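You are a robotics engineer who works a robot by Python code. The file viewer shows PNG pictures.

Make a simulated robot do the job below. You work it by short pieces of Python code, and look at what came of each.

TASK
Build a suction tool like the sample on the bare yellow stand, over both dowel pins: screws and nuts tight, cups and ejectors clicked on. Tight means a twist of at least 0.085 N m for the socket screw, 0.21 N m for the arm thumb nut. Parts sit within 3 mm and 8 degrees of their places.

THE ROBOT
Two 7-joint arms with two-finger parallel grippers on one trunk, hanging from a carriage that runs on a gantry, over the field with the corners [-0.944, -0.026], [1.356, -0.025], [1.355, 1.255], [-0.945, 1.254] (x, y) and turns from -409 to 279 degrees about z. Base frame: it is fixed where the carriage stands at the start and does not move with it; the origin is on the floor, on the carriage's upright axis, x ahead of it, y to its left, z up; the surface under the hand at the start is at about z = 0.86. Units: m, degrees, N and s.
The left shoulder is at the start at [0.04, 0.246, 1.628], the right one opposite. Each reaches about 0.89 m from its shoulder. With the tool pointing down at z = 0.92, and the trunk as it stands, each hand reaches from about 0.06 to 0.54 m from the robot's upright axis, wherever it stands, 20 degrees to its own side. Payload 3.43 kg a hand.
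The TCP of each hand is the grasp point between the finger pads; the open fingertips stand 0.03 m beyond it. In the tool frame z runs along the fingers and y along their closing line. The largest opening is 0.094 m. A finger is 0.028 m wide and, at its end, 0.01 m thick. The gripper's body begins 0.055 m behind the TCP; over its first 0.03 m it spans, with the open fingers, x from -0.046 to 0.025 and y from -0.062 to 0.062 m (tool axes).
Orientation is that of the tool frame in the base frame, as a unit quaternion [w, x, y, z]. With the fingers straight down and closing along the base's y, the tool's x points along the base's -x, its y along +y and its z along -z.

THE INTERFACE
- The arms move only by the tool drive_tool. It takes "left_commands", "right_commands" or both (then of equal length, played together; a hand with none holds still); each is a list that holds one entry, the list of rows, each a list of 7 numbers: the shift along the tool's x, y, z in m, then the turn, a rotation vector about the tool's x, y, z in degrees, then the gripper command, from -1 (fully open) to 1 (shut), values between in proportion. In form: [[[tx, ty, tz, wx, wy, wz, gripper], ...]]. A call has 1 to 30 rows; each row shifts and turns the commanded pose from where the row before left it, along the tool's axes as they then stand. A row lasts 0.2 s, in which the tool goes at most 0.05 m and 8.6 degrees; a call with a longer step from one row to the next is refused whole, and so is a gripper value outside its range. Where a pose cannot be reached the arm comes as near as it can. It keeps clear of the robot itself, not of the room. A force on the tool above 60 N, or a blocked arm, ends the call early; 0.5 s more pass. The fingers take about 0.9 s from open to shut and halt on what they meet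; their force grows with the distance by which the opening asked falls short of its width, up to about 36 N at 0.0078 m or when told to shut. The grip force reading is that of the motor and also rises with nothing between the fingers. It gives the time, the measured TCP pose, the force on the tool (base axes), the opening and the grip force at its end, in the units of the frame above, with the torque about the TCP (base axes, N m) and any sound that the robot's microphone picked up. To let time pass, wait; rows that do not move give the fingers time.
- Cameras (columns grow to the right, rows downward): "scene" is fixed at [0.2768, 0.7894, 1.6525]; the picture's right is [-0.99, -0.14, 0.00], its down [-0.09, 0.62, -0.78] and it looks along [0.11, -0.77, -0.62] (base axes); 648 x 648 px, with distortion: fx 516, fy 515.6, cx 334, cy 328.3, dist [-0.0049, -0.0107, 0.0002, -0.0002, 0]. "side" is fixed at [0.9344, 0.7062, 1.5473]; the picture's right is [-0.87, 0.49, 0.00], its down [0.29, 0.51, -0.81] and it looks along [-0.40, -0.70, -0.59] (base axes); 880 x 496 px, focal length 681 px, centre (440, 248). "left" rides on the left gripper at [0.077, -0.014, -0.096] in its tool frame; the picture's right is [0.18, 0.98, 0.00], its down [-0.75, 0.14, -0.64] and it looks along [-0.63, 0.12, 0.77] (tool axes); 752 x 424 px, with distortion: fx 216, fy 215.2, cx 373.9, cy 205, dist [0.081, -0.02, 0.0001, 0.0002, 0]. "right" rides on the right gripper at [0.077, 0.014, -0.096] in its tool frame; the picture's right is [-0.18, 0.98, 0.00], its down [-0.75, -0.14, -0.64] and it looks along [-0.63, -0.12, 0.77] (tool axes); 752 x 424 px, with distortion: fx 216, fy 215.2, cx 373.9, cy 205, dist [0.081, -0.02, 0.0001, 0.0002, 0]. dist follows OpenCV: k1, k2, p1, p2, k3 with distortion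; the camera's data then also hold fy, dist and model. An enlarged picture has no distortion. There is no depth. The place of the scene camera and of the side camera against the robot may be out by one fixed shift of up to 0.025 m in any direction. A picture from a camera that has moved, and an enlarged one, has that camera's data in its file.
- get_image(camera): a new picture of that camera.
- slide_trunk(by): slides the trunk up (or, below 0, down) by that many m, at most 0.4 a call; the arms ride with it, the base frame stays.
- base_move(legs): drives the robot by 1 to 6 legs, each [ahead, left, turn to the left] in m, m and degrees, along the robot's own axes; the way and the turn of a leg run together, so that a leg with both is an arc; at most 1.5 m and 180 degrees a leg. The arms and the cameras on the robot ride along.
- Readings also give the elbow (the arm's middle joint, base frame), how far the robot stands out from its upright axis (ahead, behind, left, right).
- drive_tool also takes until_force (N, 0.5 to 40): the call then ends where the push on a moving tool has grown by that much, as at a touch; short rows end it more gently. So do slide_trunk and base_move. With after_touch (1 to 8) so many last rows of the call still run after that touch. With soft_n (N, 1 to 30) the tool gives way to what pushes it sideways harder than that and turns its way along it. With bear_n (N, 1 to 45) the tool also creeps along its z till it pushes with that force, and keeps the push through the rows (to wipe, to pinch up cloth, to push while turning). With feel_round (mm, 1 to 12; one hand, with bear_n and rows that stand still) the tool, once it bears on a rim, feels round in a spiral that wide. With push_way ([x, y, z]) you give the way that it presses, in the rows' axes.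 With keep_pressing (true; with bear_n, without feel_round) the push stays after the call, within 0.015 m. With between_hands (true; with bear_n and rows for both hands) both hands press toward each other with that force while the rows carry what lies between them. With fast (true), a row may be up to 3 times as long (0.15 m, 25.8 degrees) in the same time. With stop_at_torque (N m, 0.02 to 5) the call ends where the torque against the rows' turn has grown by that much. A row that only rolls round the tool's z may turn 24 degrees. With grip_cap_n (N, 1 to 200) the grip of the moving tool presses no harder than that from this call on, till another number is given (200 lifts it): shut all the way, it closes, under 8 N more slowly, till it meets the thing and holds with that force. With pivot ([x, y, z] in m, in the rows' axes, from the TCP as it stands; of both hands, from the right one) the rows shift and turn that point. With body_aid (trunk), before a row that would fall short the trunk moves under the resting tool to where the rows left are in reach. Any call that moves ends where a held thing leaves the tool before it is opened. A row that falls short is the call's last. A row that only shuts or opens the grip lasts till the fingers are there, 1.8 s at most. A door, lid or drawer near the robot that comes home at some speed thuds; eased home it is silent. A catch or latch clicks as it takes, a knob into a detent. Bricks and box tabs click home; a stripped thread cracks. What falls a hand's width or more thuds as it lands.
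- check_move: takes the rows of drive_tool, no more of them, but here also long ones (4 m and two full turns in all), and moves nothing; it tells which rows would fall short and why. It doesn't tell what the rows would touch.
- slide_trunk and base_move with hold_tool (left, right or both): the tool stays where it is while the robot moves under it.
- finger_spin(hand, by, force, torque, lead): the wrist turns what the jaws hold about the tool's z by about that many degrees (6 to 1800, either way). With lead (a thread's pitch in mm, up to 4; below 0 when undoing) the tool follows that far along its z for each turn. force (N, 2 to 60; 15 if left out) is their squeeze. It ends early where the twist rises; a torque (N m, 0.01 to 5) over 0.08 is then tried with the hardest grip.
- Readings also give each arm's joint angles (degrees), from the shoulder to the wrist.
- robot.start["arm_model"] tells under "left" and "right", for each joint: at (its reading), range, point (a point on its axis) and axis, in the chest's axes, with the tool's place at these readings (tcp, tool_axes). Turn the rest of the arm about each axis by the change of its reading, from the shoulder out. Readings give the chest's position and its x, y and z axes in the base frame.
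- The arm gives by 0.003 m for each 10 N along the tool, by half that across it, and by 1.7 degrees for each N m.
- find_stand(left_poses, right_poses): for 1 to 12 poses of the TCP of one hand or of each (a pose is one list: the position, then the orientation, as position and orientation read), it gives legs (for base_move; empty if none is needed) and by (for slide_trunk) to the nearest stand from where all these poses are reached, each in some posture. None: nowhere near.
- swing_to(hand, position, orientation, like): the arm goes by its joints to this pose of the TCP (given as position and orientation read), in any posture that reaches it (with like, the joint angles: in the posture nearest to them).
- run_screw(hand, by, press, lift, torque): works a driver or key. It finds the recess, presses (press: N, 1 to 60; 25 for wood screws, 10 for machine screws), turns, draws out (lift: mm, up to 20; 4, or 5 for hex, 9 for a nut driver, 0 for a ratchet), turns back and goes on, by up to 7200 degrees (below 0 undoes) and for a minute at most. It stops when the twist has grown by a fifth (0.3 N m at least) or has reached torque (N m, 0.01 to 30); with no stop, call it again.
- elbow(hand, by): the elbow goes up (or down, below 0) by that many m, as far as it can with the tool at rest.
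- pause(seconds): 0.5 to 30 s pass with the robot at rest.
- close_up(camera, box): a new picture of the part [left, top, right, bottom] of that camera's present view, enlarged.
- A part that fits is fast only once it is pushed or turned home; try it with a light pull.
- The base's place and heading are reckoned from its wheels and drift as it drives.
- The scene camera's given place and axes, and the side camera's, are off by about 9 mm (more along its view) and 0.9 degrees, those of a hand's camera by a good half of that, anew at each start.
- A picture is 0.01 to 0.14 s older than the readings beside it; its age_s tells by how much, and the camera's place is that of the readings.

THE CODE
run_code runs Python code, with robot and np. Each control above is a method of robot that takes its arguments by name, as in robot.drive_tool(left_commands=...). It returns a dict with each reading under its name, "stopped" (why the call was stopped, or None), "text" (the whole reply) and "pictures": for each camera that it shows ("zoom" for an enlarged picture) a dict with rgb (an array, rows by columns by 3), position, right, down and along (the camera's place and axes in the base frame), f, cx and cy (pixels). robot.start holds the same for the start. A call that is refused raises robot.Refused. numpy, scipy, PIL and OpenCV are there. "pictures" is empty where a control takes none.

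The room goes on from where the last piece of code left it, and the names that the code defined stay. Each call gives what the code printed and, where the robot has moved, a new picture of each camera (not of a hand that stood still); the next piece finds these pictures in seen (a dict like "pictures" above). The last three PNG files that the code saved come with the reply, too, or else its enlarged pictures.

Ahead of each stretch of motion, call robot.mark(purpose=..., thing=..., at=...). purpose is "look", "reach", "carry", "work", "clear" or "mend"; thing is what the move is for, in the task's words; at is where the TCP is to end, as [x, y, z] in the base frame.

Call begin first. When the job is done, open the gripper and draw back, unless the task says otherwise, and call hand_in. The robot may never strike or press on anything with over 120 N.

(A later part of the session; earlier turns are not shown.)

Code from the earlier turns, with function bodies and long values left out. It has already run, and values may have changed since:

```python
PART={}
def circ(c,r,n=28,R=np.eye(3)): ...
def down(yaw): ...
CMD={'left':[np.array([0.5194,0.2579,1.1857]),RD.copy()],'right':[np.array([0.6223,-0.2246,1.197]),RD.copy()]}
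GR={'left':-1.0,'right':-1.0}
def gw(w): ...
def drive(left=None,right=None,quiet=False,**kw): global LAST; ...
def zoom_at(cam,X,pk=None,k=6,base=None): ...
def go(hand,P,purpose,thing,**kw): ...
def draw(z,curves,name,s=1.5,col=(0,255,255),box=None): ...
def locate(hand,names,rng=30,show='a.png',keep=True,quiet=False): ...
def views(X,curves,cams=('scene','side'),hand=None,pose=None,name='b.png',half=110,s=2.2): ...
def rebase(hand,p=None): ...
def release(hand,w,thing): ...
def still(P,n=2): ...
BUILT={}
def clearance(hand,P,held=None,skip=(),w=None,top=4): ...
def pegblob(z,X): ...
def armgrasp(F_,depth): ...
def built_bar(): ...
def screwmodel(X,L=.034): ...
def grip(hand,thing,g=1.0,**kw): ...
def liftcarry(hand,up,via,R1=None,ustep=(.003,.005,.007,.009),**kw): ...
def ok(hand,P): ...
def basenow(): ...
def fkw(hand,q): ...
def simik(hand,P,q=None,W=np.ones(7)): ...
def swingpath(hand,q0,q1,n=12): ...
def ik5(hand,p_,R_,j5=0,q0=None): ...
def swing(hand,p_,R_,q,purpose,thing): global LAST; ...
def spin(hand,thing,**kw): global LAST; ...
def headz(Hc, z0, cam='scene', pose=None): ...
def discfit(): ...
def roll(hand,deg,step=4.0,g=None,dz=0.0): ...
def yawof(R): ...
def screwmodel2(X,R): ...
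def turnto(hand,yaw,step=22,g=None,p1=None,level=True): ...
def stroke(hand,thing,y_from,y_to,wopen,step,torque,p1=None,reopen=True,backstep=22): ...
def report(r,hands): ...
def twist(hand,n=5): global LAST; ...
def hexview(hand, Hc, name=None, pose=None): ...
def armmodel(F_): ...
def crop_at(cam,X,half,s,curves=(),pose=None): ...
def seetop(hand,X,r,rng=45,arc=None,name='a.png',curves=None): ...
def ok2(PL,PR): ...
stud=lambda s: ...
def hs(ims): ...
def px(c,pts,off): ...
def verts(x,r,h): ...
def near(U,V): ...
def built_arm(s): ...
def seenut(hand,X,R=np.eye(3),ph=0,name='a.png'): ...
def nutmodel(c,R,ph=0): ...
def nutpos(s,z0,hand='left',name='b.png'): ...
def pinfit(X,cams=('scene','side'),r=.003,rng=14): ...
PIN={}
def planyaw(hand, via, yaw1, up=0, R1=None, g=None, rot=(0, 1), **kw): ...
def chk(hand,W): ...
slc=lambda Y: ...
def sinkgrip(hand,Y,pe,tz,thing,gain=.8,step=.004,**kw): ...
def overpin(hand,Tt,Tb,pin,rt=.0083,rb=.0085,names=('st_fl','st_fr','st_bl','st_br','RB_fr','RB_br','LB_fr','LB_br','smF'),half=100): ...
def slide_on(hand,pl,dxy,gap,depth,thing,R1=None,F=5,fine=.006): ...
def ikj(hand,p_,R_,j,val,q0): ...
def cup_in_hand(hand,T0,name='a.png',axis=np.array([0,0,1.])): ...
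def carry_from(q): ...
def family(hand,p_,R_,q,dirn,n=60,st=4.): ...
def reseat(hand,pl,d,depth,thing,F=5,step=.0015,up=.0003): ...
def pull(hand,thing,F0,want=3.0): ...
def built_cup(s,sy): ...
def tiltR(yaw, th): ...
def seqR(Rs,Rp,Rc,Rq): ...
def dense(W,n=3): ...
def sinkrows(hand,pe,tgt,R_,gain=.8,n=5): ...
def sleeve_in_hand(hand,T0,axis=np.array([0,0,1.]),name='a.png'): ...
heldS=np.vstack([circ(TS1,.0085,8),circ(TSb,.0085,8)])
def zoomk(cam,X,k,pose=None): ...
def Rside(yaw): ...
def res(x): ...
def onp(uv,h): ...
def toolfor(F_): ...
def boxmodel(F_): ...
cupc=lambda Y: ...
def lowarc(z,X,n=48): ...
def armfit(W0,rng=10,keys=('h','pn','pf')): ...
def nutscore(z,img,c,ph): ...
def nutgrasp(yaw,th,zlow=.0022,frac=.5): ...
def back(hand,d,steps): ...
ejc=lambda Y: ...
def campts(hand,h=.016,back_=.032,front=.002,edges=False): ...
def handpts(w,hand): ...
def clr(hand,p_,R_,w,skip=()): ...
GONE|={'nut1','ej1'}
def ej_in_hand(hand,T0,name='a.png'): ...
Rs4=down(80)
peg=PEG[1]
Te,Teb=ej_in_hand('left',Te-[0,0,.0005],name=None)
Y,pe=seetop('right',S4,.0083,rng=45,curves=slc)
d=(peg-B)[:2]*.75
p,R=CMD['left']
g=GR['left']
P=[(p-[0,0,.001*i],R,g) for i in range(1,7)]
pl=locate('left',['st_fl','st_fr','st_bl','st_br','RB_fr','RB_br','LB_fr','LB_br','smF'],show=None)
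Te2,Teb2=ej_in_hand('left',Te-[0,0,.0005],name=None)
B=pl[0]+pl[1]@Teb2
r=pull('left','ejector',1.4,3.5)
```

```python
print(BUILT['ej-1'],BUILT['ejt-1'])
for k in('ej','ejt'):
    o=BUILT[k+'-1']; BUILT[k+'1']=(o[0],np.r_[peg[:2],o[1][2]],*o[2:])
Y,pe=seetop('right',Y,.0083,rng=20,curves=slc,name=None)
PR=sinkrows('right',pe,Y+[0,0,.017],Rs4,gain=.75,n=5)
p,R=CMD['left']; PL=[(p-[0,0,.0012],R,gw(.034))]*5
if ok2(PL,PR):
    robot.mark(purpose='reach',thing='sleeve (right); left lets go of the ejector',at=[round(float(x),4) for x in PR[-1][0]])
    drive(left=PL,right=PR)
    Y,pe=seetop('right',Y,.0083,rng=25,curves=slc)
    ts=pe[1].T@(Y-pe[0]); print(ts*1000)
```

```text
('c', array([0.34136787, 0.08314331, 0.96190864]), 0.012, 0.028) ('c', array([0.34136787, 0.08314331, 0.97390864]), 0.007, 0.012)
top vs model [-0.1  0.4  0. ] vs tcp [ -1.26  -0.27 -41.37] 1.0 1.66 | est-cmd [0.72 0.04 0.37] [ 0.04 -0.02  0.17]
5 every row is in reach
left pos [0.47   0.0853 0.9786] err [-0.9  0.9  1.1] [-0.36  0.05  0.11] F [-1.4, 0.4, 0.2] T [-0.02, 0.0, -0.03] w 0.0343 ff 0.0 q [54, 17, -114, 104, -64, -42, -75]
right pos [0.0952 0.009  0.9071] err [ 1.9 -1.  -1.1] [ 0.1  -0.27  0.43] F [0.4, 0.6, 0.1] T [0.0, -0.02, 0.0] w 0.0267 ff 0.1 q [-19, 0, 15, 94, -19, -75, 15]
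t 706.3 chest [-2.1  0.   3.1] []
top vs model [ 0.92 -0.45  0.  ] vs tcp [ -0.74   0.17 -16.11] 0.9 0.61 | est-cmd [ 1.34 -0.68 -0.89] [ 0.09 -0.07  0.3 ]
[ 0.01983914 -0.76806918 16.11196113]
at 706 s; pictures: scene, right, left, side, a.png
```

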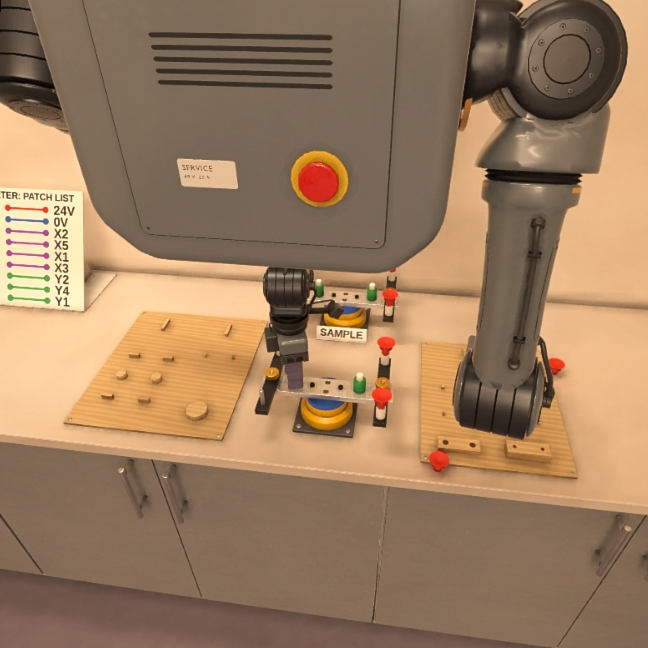

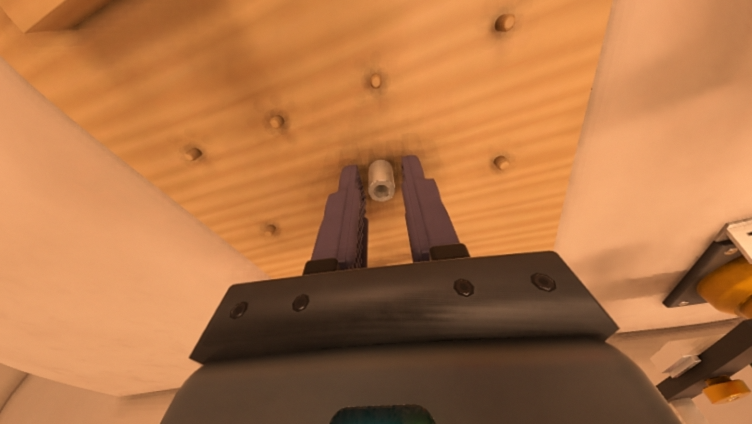

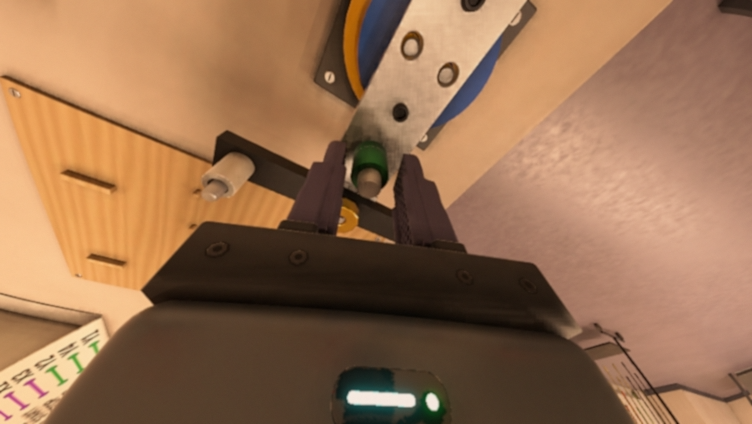

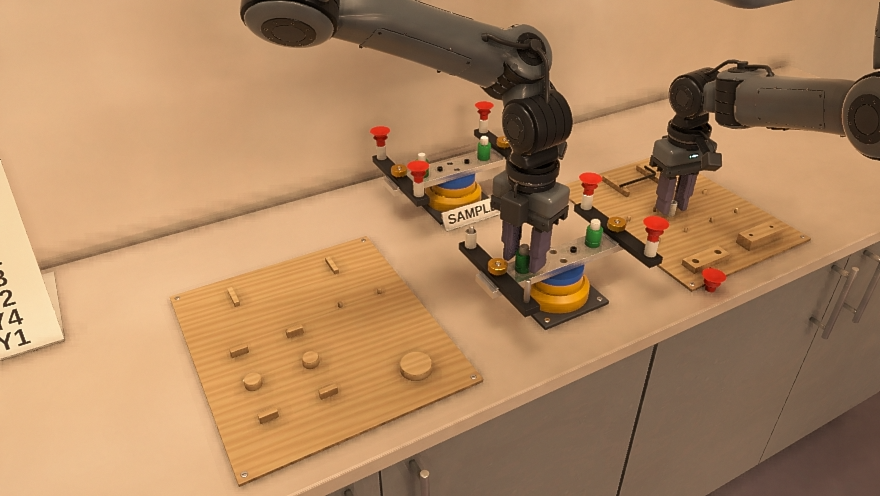

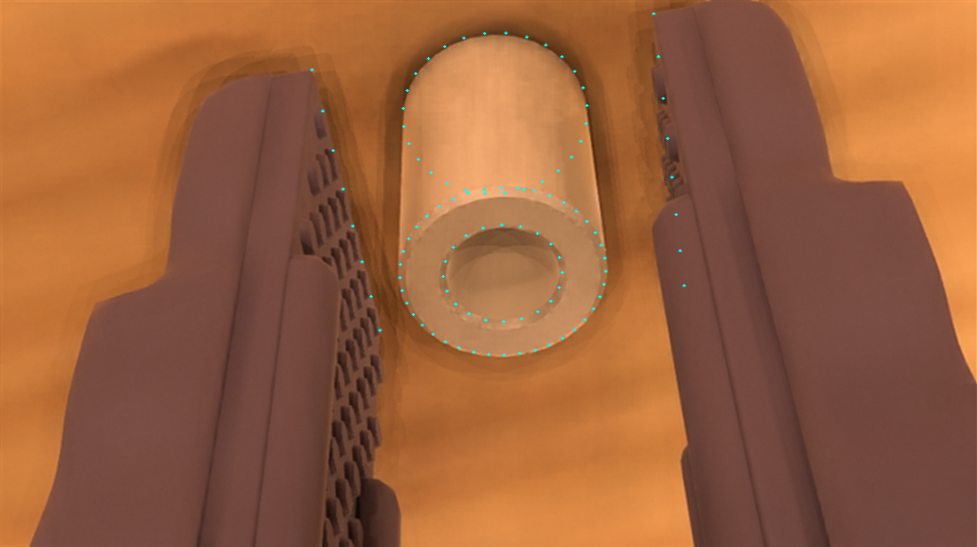

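```python
pin=PIN[1,1]
Tsb=np.array([0.0003,0,ts[2]+.025]); hov=pin+[0,0,.009]-Rs4@Tsb
p,R=CMD['right']; p=p+R[:,1]*(-.0005)
g0=GR['right']; sv=(CMD['right'][0].copy(),g0); CMD['right'][0]=p; GR['right']=1.0
C_=still(liftcarry('right',.020,[p+[0.01,0.004,.10],np.r_[.23,0.06,1.075],np.r_[hov[:2],1.075],hov],Rs4,r=.05),1)
CMD['right'][0],GR['right']=sv
PR=[(p,R,1.0)]*5+C_
rebase('left'); p,R=CMD['left']
PL=liftcarry('left',.035,[p+[0,0,.09],np.r_[.66,.05,1.10],np.r_[.86,.02,1.10]],down(-140),g=gw(.06),gs=(.3,.9),rot=(.2,1),ustep=(.005,.012,.018))
print(len(PL),len(PR))
clearance('right',C_,held=heldS,skip=('sl4','RB','table'),top=5); clearance('left',PL,top=5)
ok2(PL,PR)
print(simik('left',PL).round(0)[::4]); print(simik('right',PR).round(0)[::4])
```

```text
16 26
21 rows; clearance mm: [('apin11', np.float64(5.2), 19), ('myarm1', np.float64(40.0), 19), ('mycup-1-1', np.float64(49.0), 11), ('mycup-11', np.float64(53.6), 12), ('nut1b', np.float64(53.8), 19)]
16 rows; clearance mm: [('ej1', np.float64(3.2), 0), ('ejt1', np.float64(8.2), 0), ('myarm1', np.float64(11.2), 0), ('nut1b', np.float64(12.0), 0), ('peg1', np.float64(14.4), 0)]
26 every row is in reach
[[  55.   18. -113.  105.  -65.  -41.  -75.]
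 [  61.   18. -109.  117.  -78.  -38.  -60.]
 [  67.   51. -108.  131.  -70.  -35.  -77.]
 [  69.   80. -107.  125.  -59.  -23. -106.]]
[[ -19.    0.   14.   95.  -19.  -75.   15.]
 [ -19.    0.   14.   95.  -19.  -75.   15.]
 [ -20.   -1.   16.   99.  -20.  -79.   15.]
 [ -26.   -8.   13.  120.  -23.  -93.   18.]
 [ -30.    6.  -19.  129.  -24. -100.   54.]
 [ -14.    7.  -52.  117.  -27. -105.   88.]
 [  -5.    2.  -65.  101.  -26.  -98.  100.]]
at 706 s; pictures: scene, side
```

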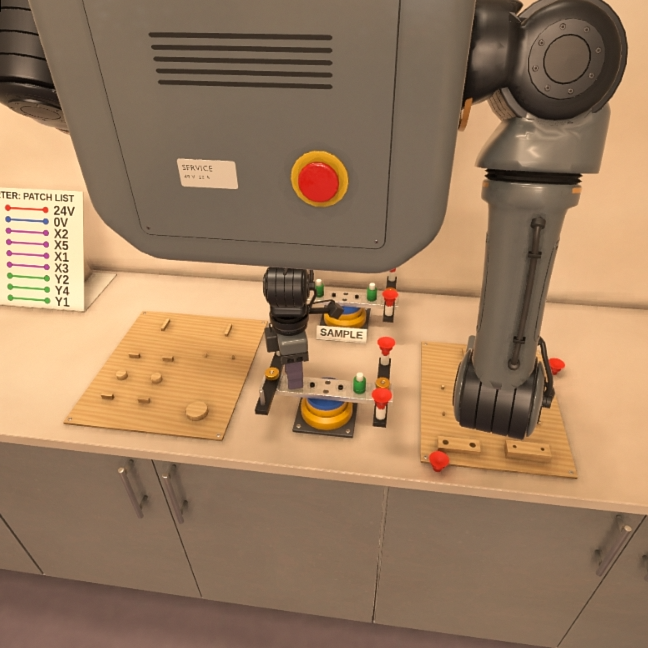

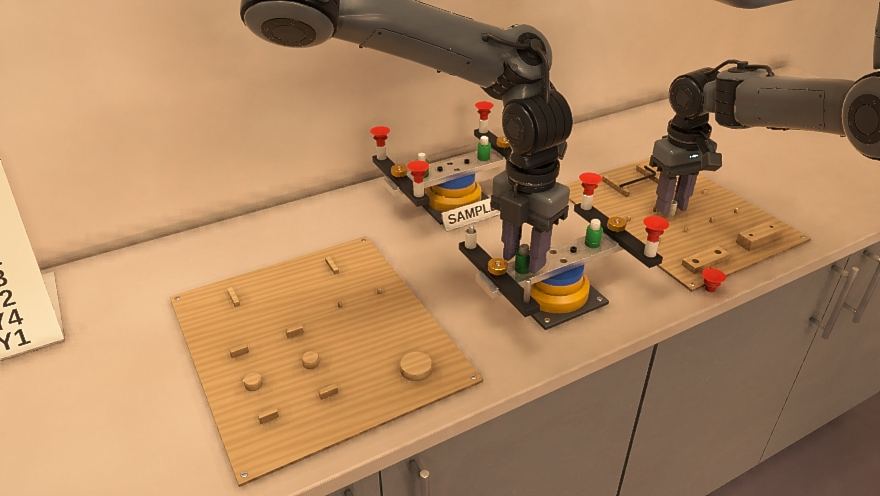

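```python
p,R=CMD['left']
PL=liftcarry('left',.035,[p+[0,0,.09],np.r_[.66,.05,1.10],np.r_[.86,.02,1.10]],down(-140),g=-1,gs=(.3,1),rot=(.2,1),ustep=(.005,.012,.018))
PR=[PR[0]]+PR+[PR[-1]]
clearance('left',PL,top=3)
if ok2(PL,PR):
    robot.mark(purpose='carry',thing='sleeve (right); left draws back from the ejector',at=[round(float(x),4) for x in PR[-1][0]])
    drive(left=PL,right=PR); GONE.add('sl4')
    Ts,Tsb=sleeve_in_hand('right',np.array([0.0003,0,ts[2]]))
    pl,B=overpin('right',Ts,Tsb,pin)
```

```text
16 rows; clearance mm: [('ej1', np.float64(3.2), 0), ('ejt1', np.float64(8.2), 0), ('myarm1', np.float64(11.2), 0)]
28 every row is in reach
left pos [0.8622 0.0191 1.0999] err [ 2.2 -0.9 -0.1] [-0.18 -0.19 -0.3 ] F [0.04, 0.19, 0.19] T [0.0, -0.02, -0.02] w 0.0913 ff 0.0 q [79, 86, -116, 117, -56, -17, -114]
right pos [0.5146 0.1568 1.0306] err [ 0.3  2.2 -0.7] [ 0.06 -0.25  0.26] F [0.03, 0.27, 0.02] T [0.0, -0.01, 0.0] w 0.0156 ff 36.1 q [-5, 3, -65, 102, -23, -98, 98]
t 712.0 chest [-2.   0.   3.3] []
top [ 0.21  0.42 16.11] 0.96 1.76 bottom [ 1.900e-01 -4.000e-02  4.111e+01] 1.0 0.47 off axis [-0.02 -0.46 -0.  ]
R65 used {'st_fl': 0.2, 'st_fr': 0.2, 'RB_fr': 0.1, 'RB_br': 0.2, 'LB_fr': 0.3} 
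  true [0.5147 0.1561 1.0316] vs read [ 0.1 -0.8  1. ] vs cmd [0.36 1.4  0.37] [ 0.01 -0.16  0.07]
bottom vs pin [0.41 1.31 9.37]
at 712 s; pictures: scene, right, left, side, a.png, b.png
```

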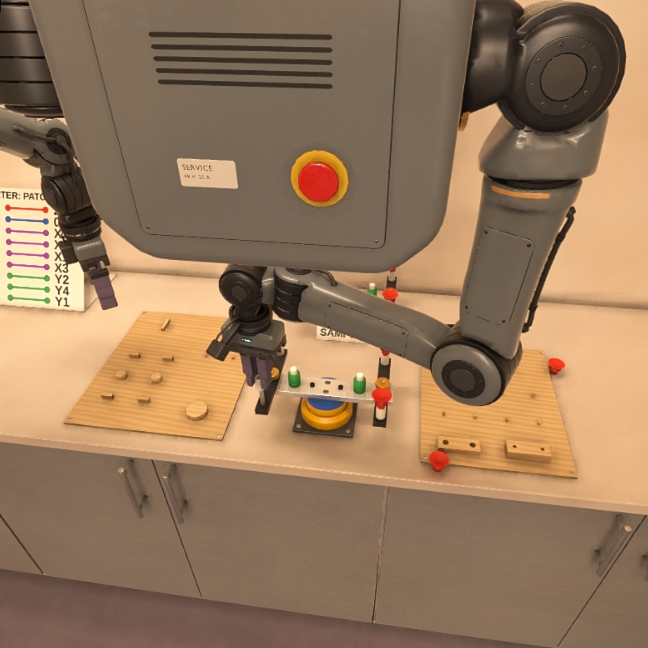

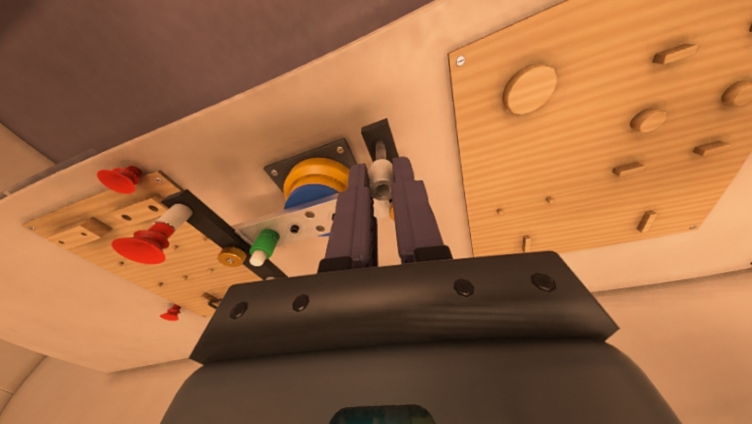

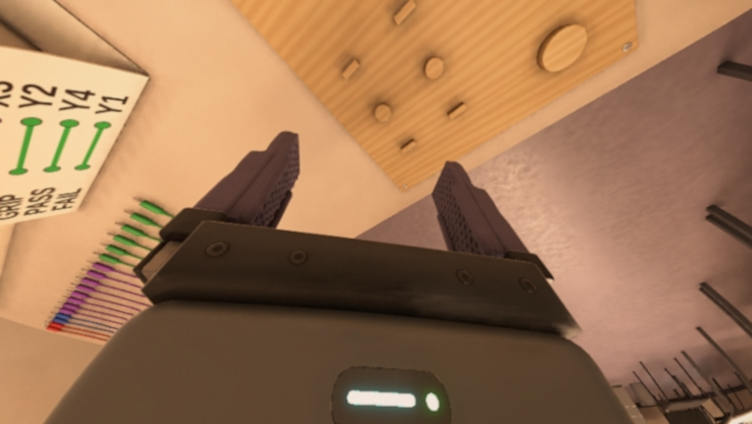

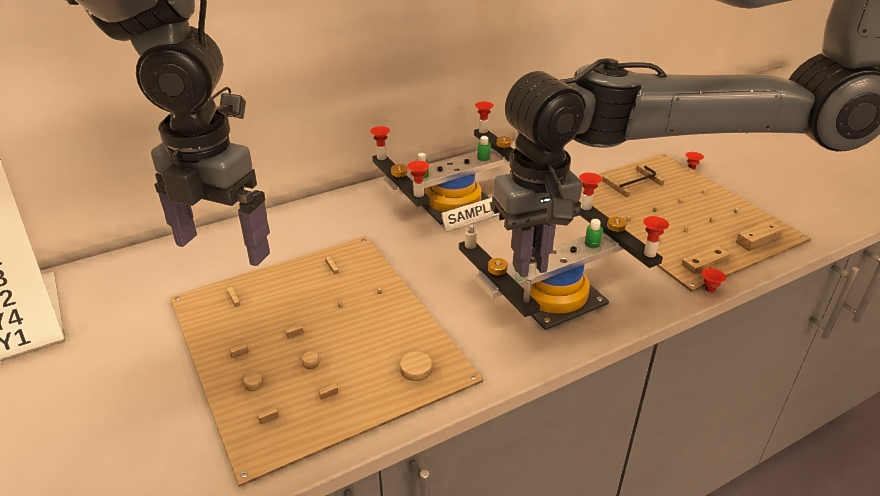

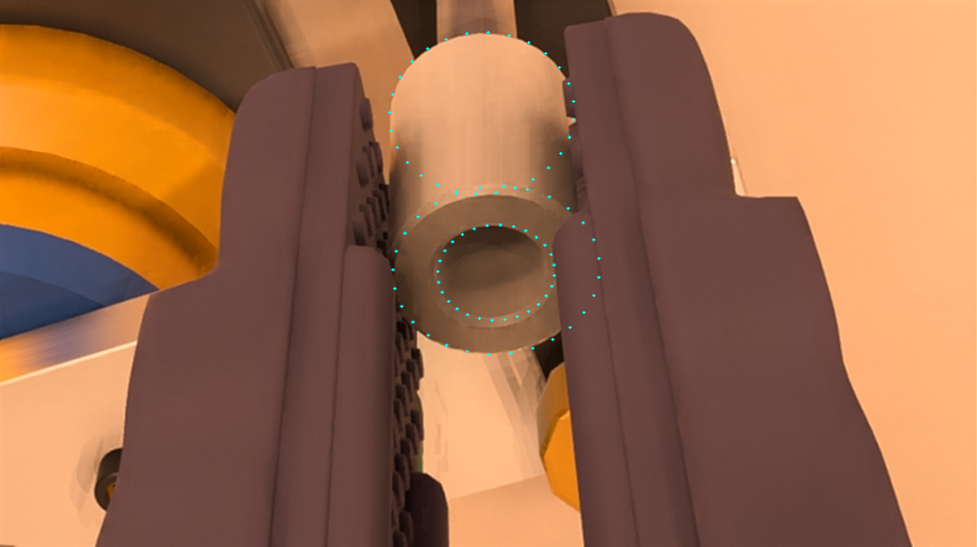

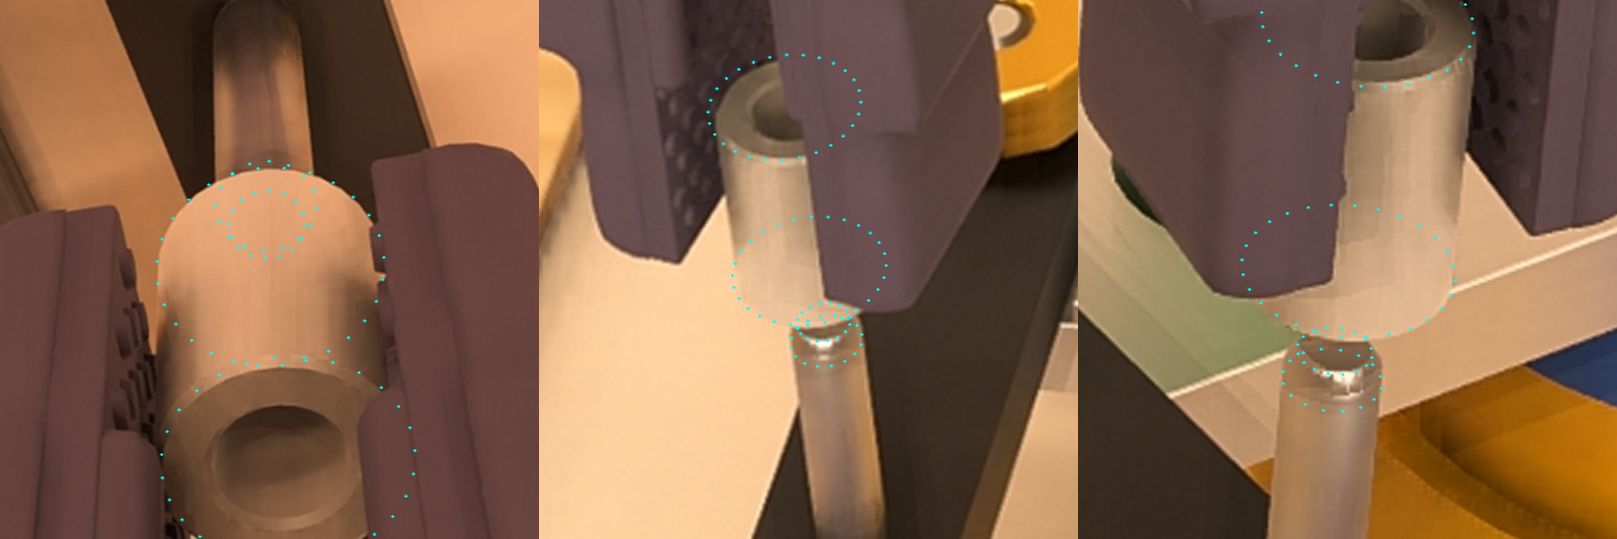

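```python
NM=['st_fl','st_fr','st_bl','st_br','RB_fr','RB_br','LB_fr','LB_br','smF']
d=(pin-B)[:2]*.7
r=slide_on('right',pl,d,(B-pin)[2],.037,'sleeve',F=5)
pl=locate('right',NM,show=None)
Ts2,Tsb2=sleeve_in_hand('right',Ts,name=None)
B=pl[0]+pl[1]@Tsb2; print('bottom vs pin',((B-pin)*1000).round(2))
views(B,[circ(pl[0]+pl[1]@Ts2,.0083),circ(B,.0085),circ(pin,.003,16)],hand='right',pose=pl,half=120,s=2.2)
```

```text
STOPPED: stopped in row 16 (right hand): the force on the tool changed by as much as was asked; the commanded pose now lies on the row's line, as far along as 
right pos [0.5138 0.1542 0.9883] err [-0.6 -0.9  3. ] [ 0.06 -0.25  0.26] F [0.1, 0.0, 0.9] T [-0.03, 0.01, -0.01] w 0.0156 ff 35.8 q [-2, 4, -68, 95, -22, -90, 100]
t 715.7 chest [-2.   0.   3.3] []
drop smF 9.0
R66 used {'st_fl': 0.6, 'st_fr': 0.6, 'RB_br': 0.4, 'LB_fr': 0.4} 
  true [0.5145 0.1547 0.9879] vs read [ 0.8  0.4 -0.4] vs cmd [ 0.14 -0.51  2.61] [ 0.01 -0.14  0.09]
top [ 0.5  -0.27 16.11] 0.9 1.34 bottom [ 0.15 -0.05 41.11] 1.0 0.49 off axis [-0.35  0.22 -0.  ]
bottom vs pin [  0.23  -0.16 -34.39]
at 716 s; pictures: scene, right, side, b.png
```

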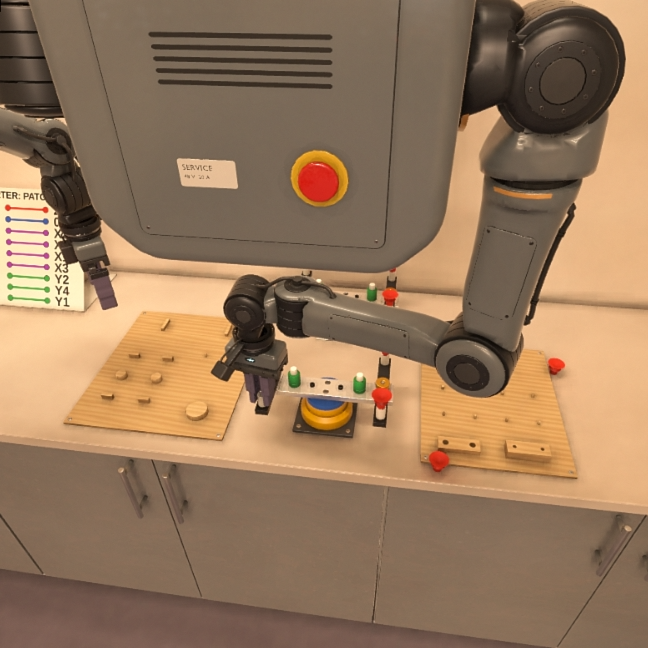

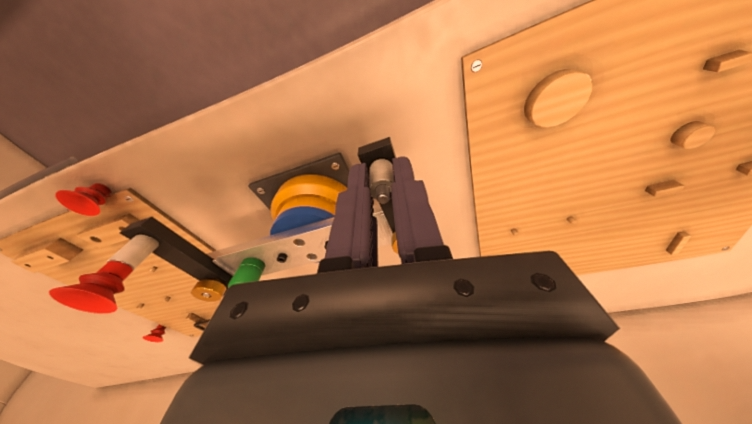

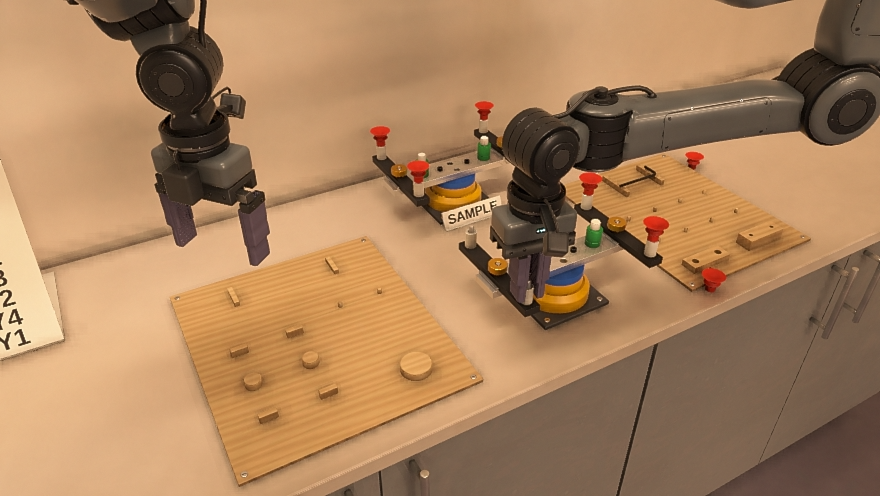

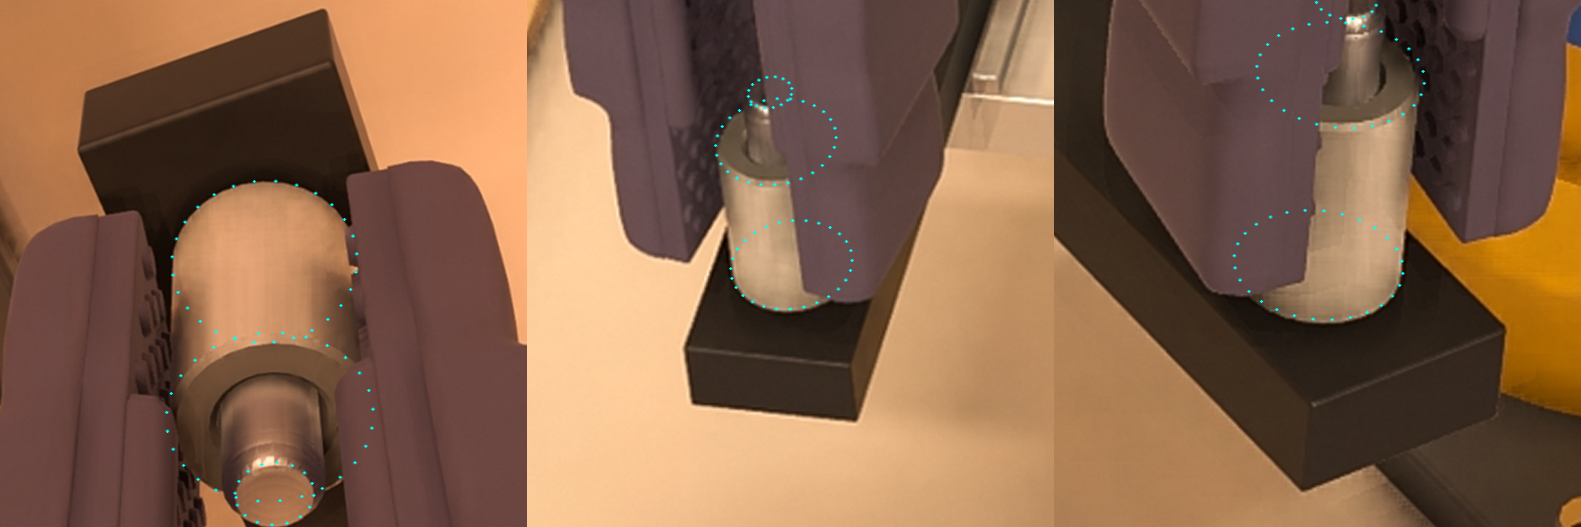

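```python
BUILT['sl11']=('c',PIN[1,1]-[0,0,.0115],.0085,.025)
C3=PART['cup3']; C4=PART['cup4']
for yw in (40,60,80,100):
    Rw=down(yw); print('yaw',yw,clr('right',C3+[0,0,.0195],Rw,.048,skip=('cup3','table')))
    chk('right',[([.514,.155,1.07],Rs4),([.25,.19,1.07],Rw),([.185,.193,1.0],Rw),(C3+[0,0,.0195],Rw),([.185,.193,1.05],Rw),([.3,.18,1.08],Rs4),([.514,.155,1.08],Rs4),([.514,.155,1.015],Rs4)])
z=zoom_at('side',C3); draw(z,[circ(C3,.018,40)]+cupc(C3),'a.png',s=1)
z=zoom_at('scene',C3); draw(z,[circ(C3,.018,40)]+cupc(C3),'b.png',s=1)
```

```text
yaw 40 [(11.2, 'RB'), (31.3, 'mycup-11'), (36.4, 'mycupb-11')]
every row is in reach
yaw 60 [(11.2, 'RB'), (34.8, 'mycup-11'), (39.3, 'myarm-1')]
every row is in reach
yaw 80 [(11.2, 'RB'), (35.8, 'mycup-11'), (40.8, 'mycupb-11')]
every row is in reach
yaw 100 [(11.2, 'RB'), (24.0, 'mycup-11'), (29.0, 'mycupb-11')]
every row is in reach
at 716 s; pictures: scene, side, a.png, b.png
```

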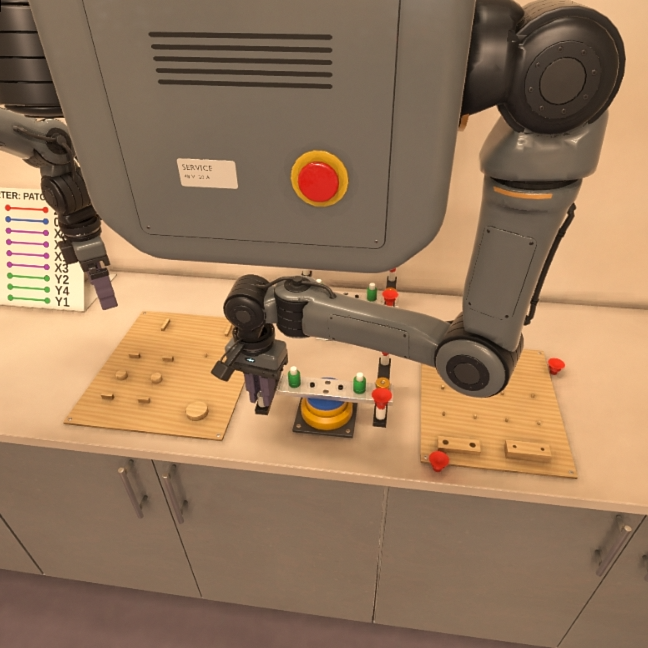

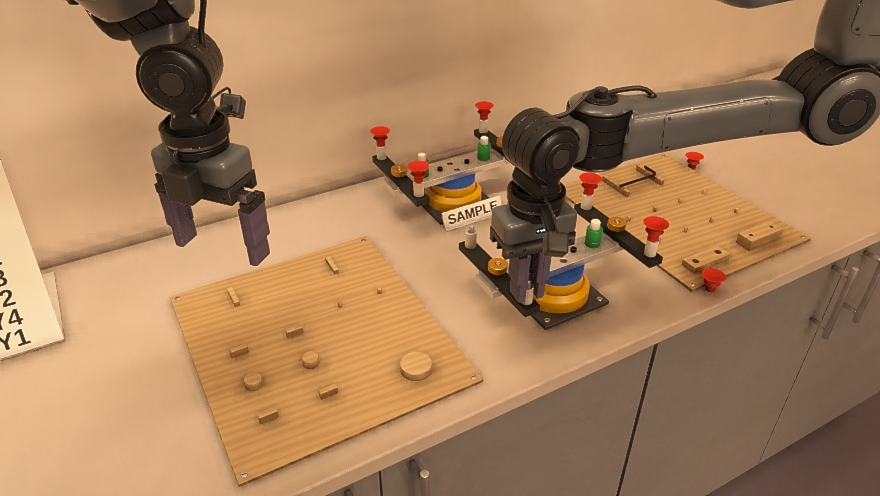

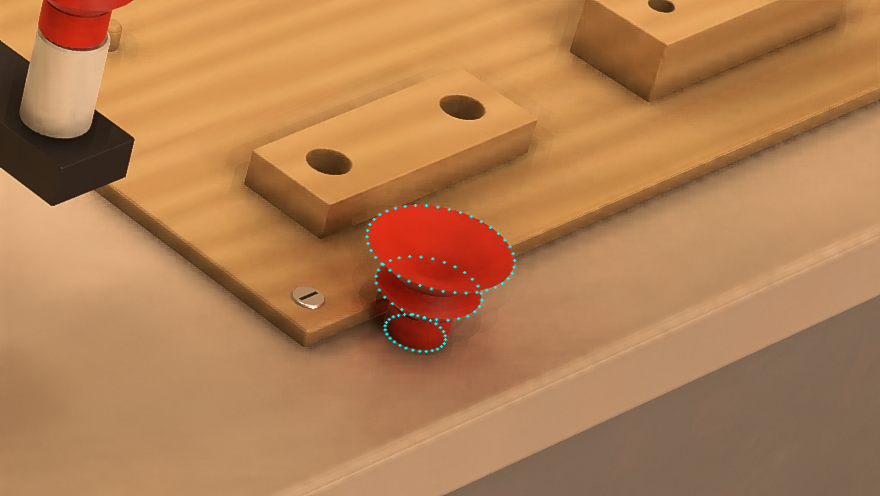

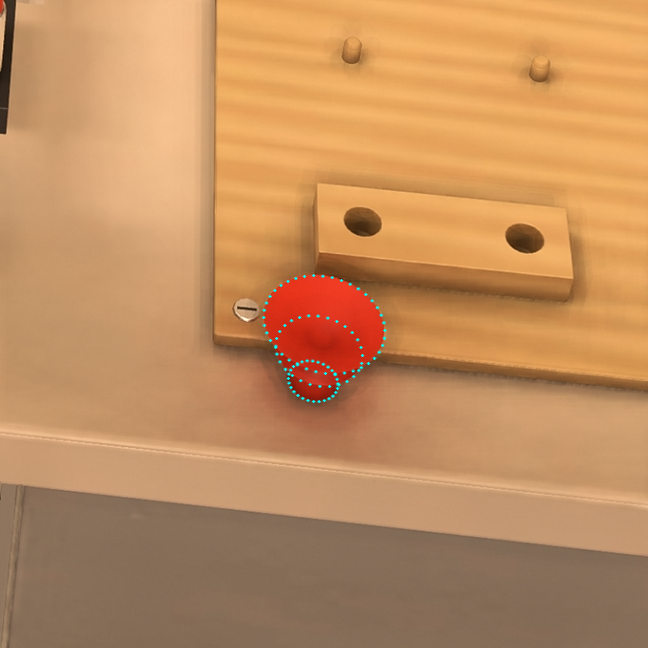

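```python
release('right',.027,'sleeve'); rebase('right')
p,R=CMD['right']; hc=C3+[0,0,.0195+.021]
P=still(liftcarry('right',.030,[np.r_[p[:2],1.068],np.r_[hc[:2],1.068],hc],Rs4,g=gw(.048),gs=(.1,.7),r=.05,ustep=(.005,.010,.015)))
c=clearance('right',P,top=6)
print(simik('right',P).round(0)[::3])
if c>.003 and ok('right',P):
    go('right',P,'reach','cup')
    Y,pe=seetop('right',C3,.018,rng=45,curves=cupc)
    print('in tool',(pe[1].T@(Y-pe[0])*1000).round(2))
```

```text
right pos [0.5137 0.1542 0.9882] err [-0.7 -0.9  2.9] [ 0.06 -0.25  0.26] F [-0.28, -0.39, 0.29] T [0.03, -0.01, -0.02] w 0.0268 ff 0.0 q [-2, 4, -68, 95, -22, -90, 100]
t 716.6 chest [-2.1  0.   3.3] []
19 rows; clearance mm: [('sl11', np.float64(4.5), 0), ('apin11', np.float64(9.5), 0), ('cup3', np.float64(12.1), 16), ('myarm1', np.float64(15.6), 0), ('RB', np.float64(32.2), 16), ('mycup-11', np.float64(35.8), 15)]
[[  -2.    4.  -68.   95.  -22.  -91.   99.]
 [  -5.    3.  -65.  102.  -22.  -98.   98.]
 [ -14.   14.  -57.  120.  -23. -102.   91.]
 [ -32.   29.  -39.  134.  -20.  -93.   77.]
 [ -56.   16.   -6.  135.  -17.  -77.   43.]
 [ -47.   23.  -16.  116.   -8.  -65.   45.]
 [ -46.   23.  -17.  114.   -8.  -64.   45.]]
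19 every row is in reach
right pos [0.187  0.1921 0.9275] err [ 1.7 -0.5 -0.1] [0.09 0.07 0.26] F [0.31, -0.12, 0.1] T [0.0, 0.02, -0.01] w 0.0476 ff 0.0 q [-46, 22, -16, 114, -7, -64, 43]
t 720.5 chest [-2.1  0.   3.1] []
top vs model [-0.05 -0.47  0.  ] vs tcp [ -2.09   0.41 -40.76] 1.0 0.53 | est-cmd [ 2.04 -0.88  0.26] [0.18 0.16 0.33]
in tool [-0.06 -1.99 40.76]
at 721 s; pictures: scene, right, side, a.png
```

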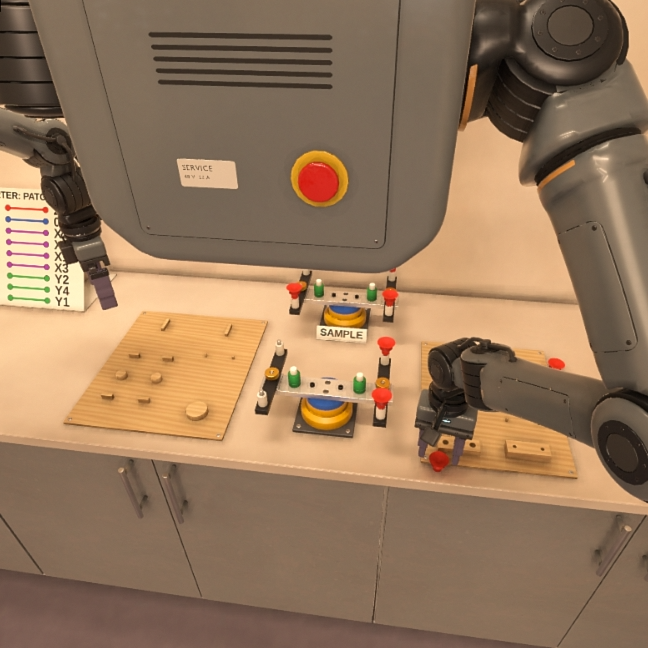

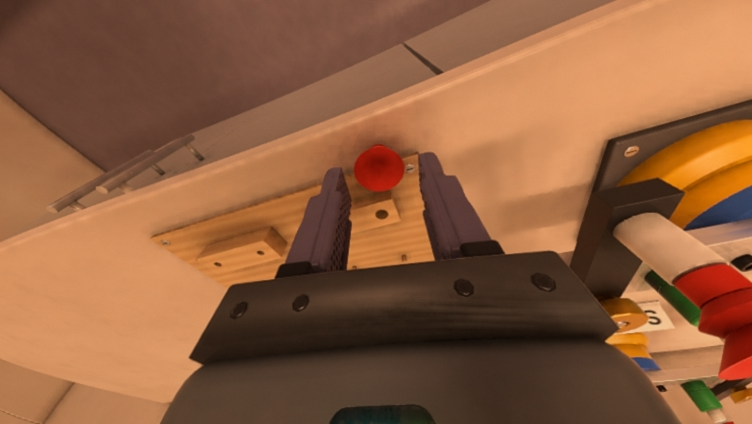

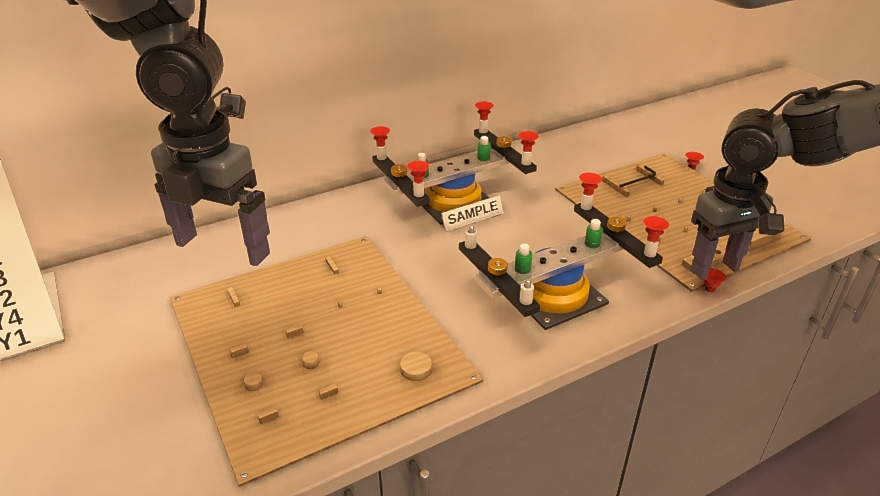

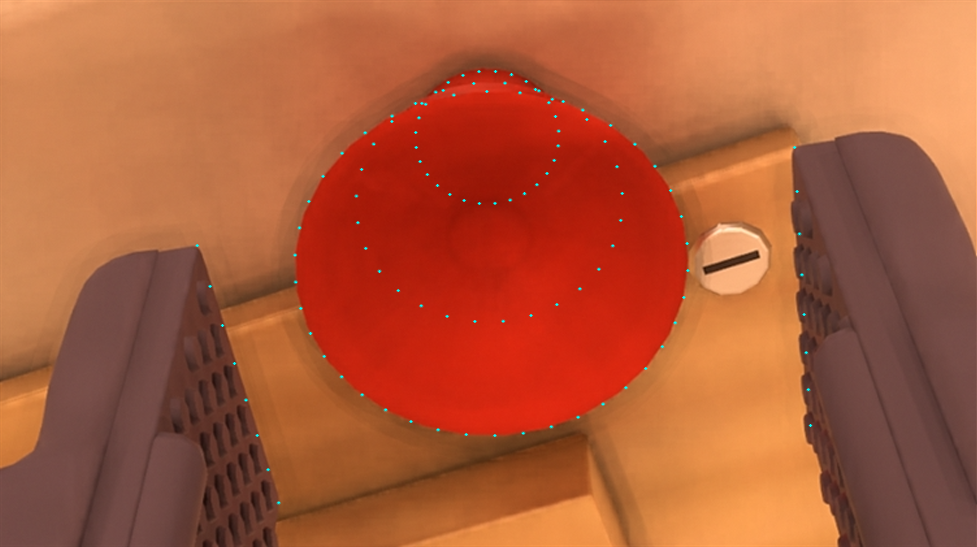

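```python
P=sinkrows('right',pe,Y+[0,0,.0195],Rs4,gain=.8,n=5)
go('right',P,'reach','cup')
Y,pe=seetop('right',Y,.018,rng=30,curves=cupc)
tc=pe[1].T@(Y-pe[0]); print('in tool',(tc*1000).round(2))
```

```text
right pos [0.1851 0.1933 0.905 ] err [-0.6  1.3 -1.6] [-0.16  0.03  0.18] F [-0.2, 0.0, -0.6] T [-0.03, -0.02, 0.0] w 0.0476 ff 0.0 q [-44, 22, -17, 109, -6, -61, 43]
t 721.9 chest [-2.   0.   3.1] []
top vs model [-0.24 -0.23  0.  ] vs tcp [  0.68  -0.94 -17.96] 1.0 0.39 | est-cmd [-1.34  0.79 -1.54] [-0.17  0.17  0.21]
in tool [-0.69  0.82 17.96]
at 722 s; pictures: scene, right, side, a.png
```

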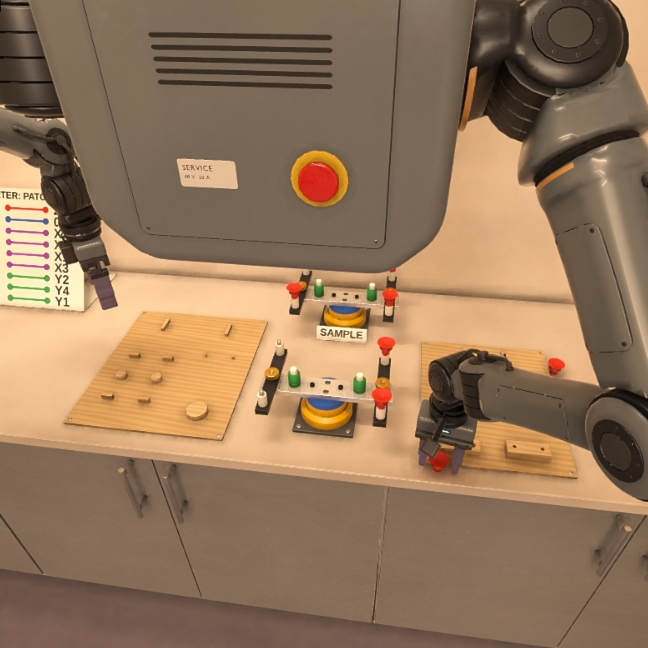

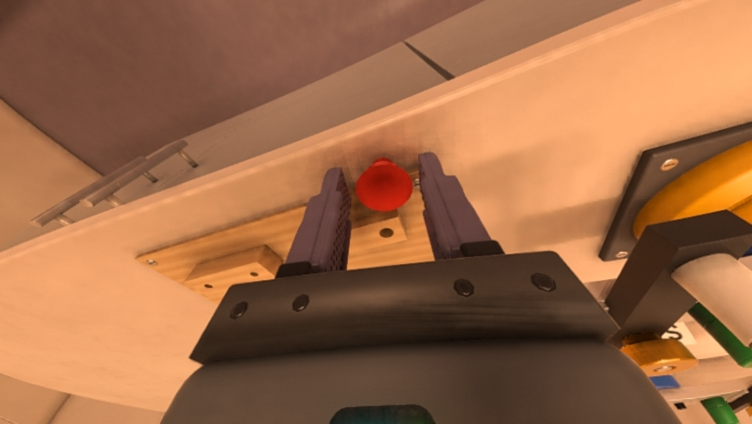

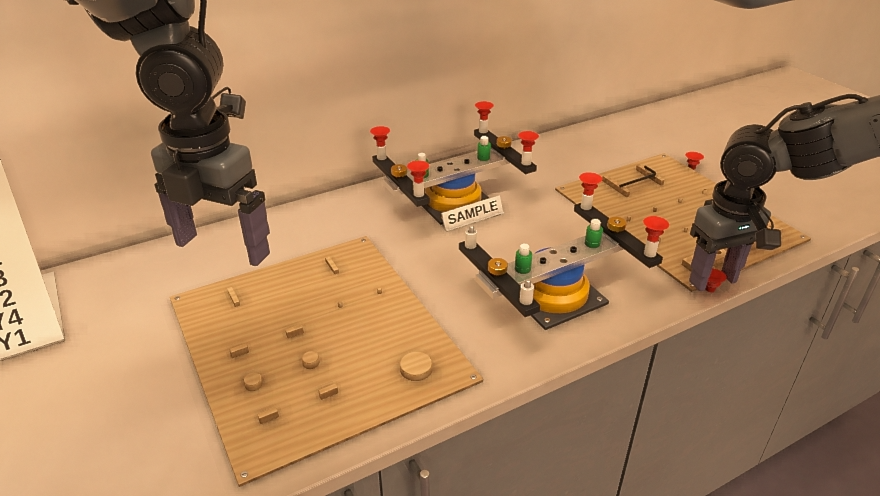

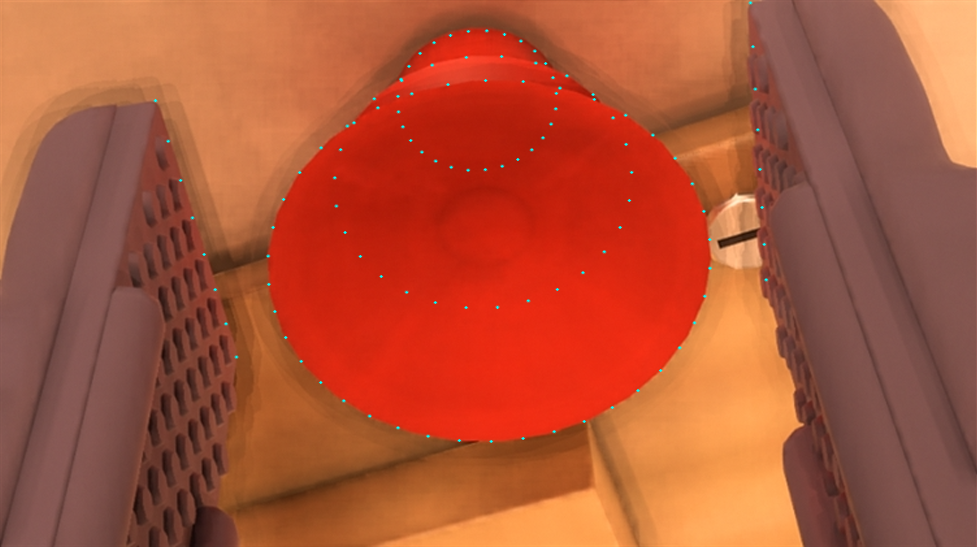

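```python
grip('right','cup'); GONE.add('cup3')
Tc,Tcb=cup_in_hand('right',np.array([tc[0],0,tc[2]]))
```

```text
right pos [0.1843 0.1934 0.9052] err [-1.4  1.4 -1.4] [-0.26 -0.2   0.18] F [0.1, -0.02, -0.21] T [0.02, -0.02, 0.01] w 0.0334 ff 36.1 q [-44, 22, -16, 109, -7, -60, 43]
t 723.1 chest [-2.1  0.   3.1] []
rim [-1.1  -0.14 17.96] 0.95 0.29 stem end [-1.08 -0.17 45.96] 1.0 0.95
at 723 s; pictures: scene, right, side, a.png
```

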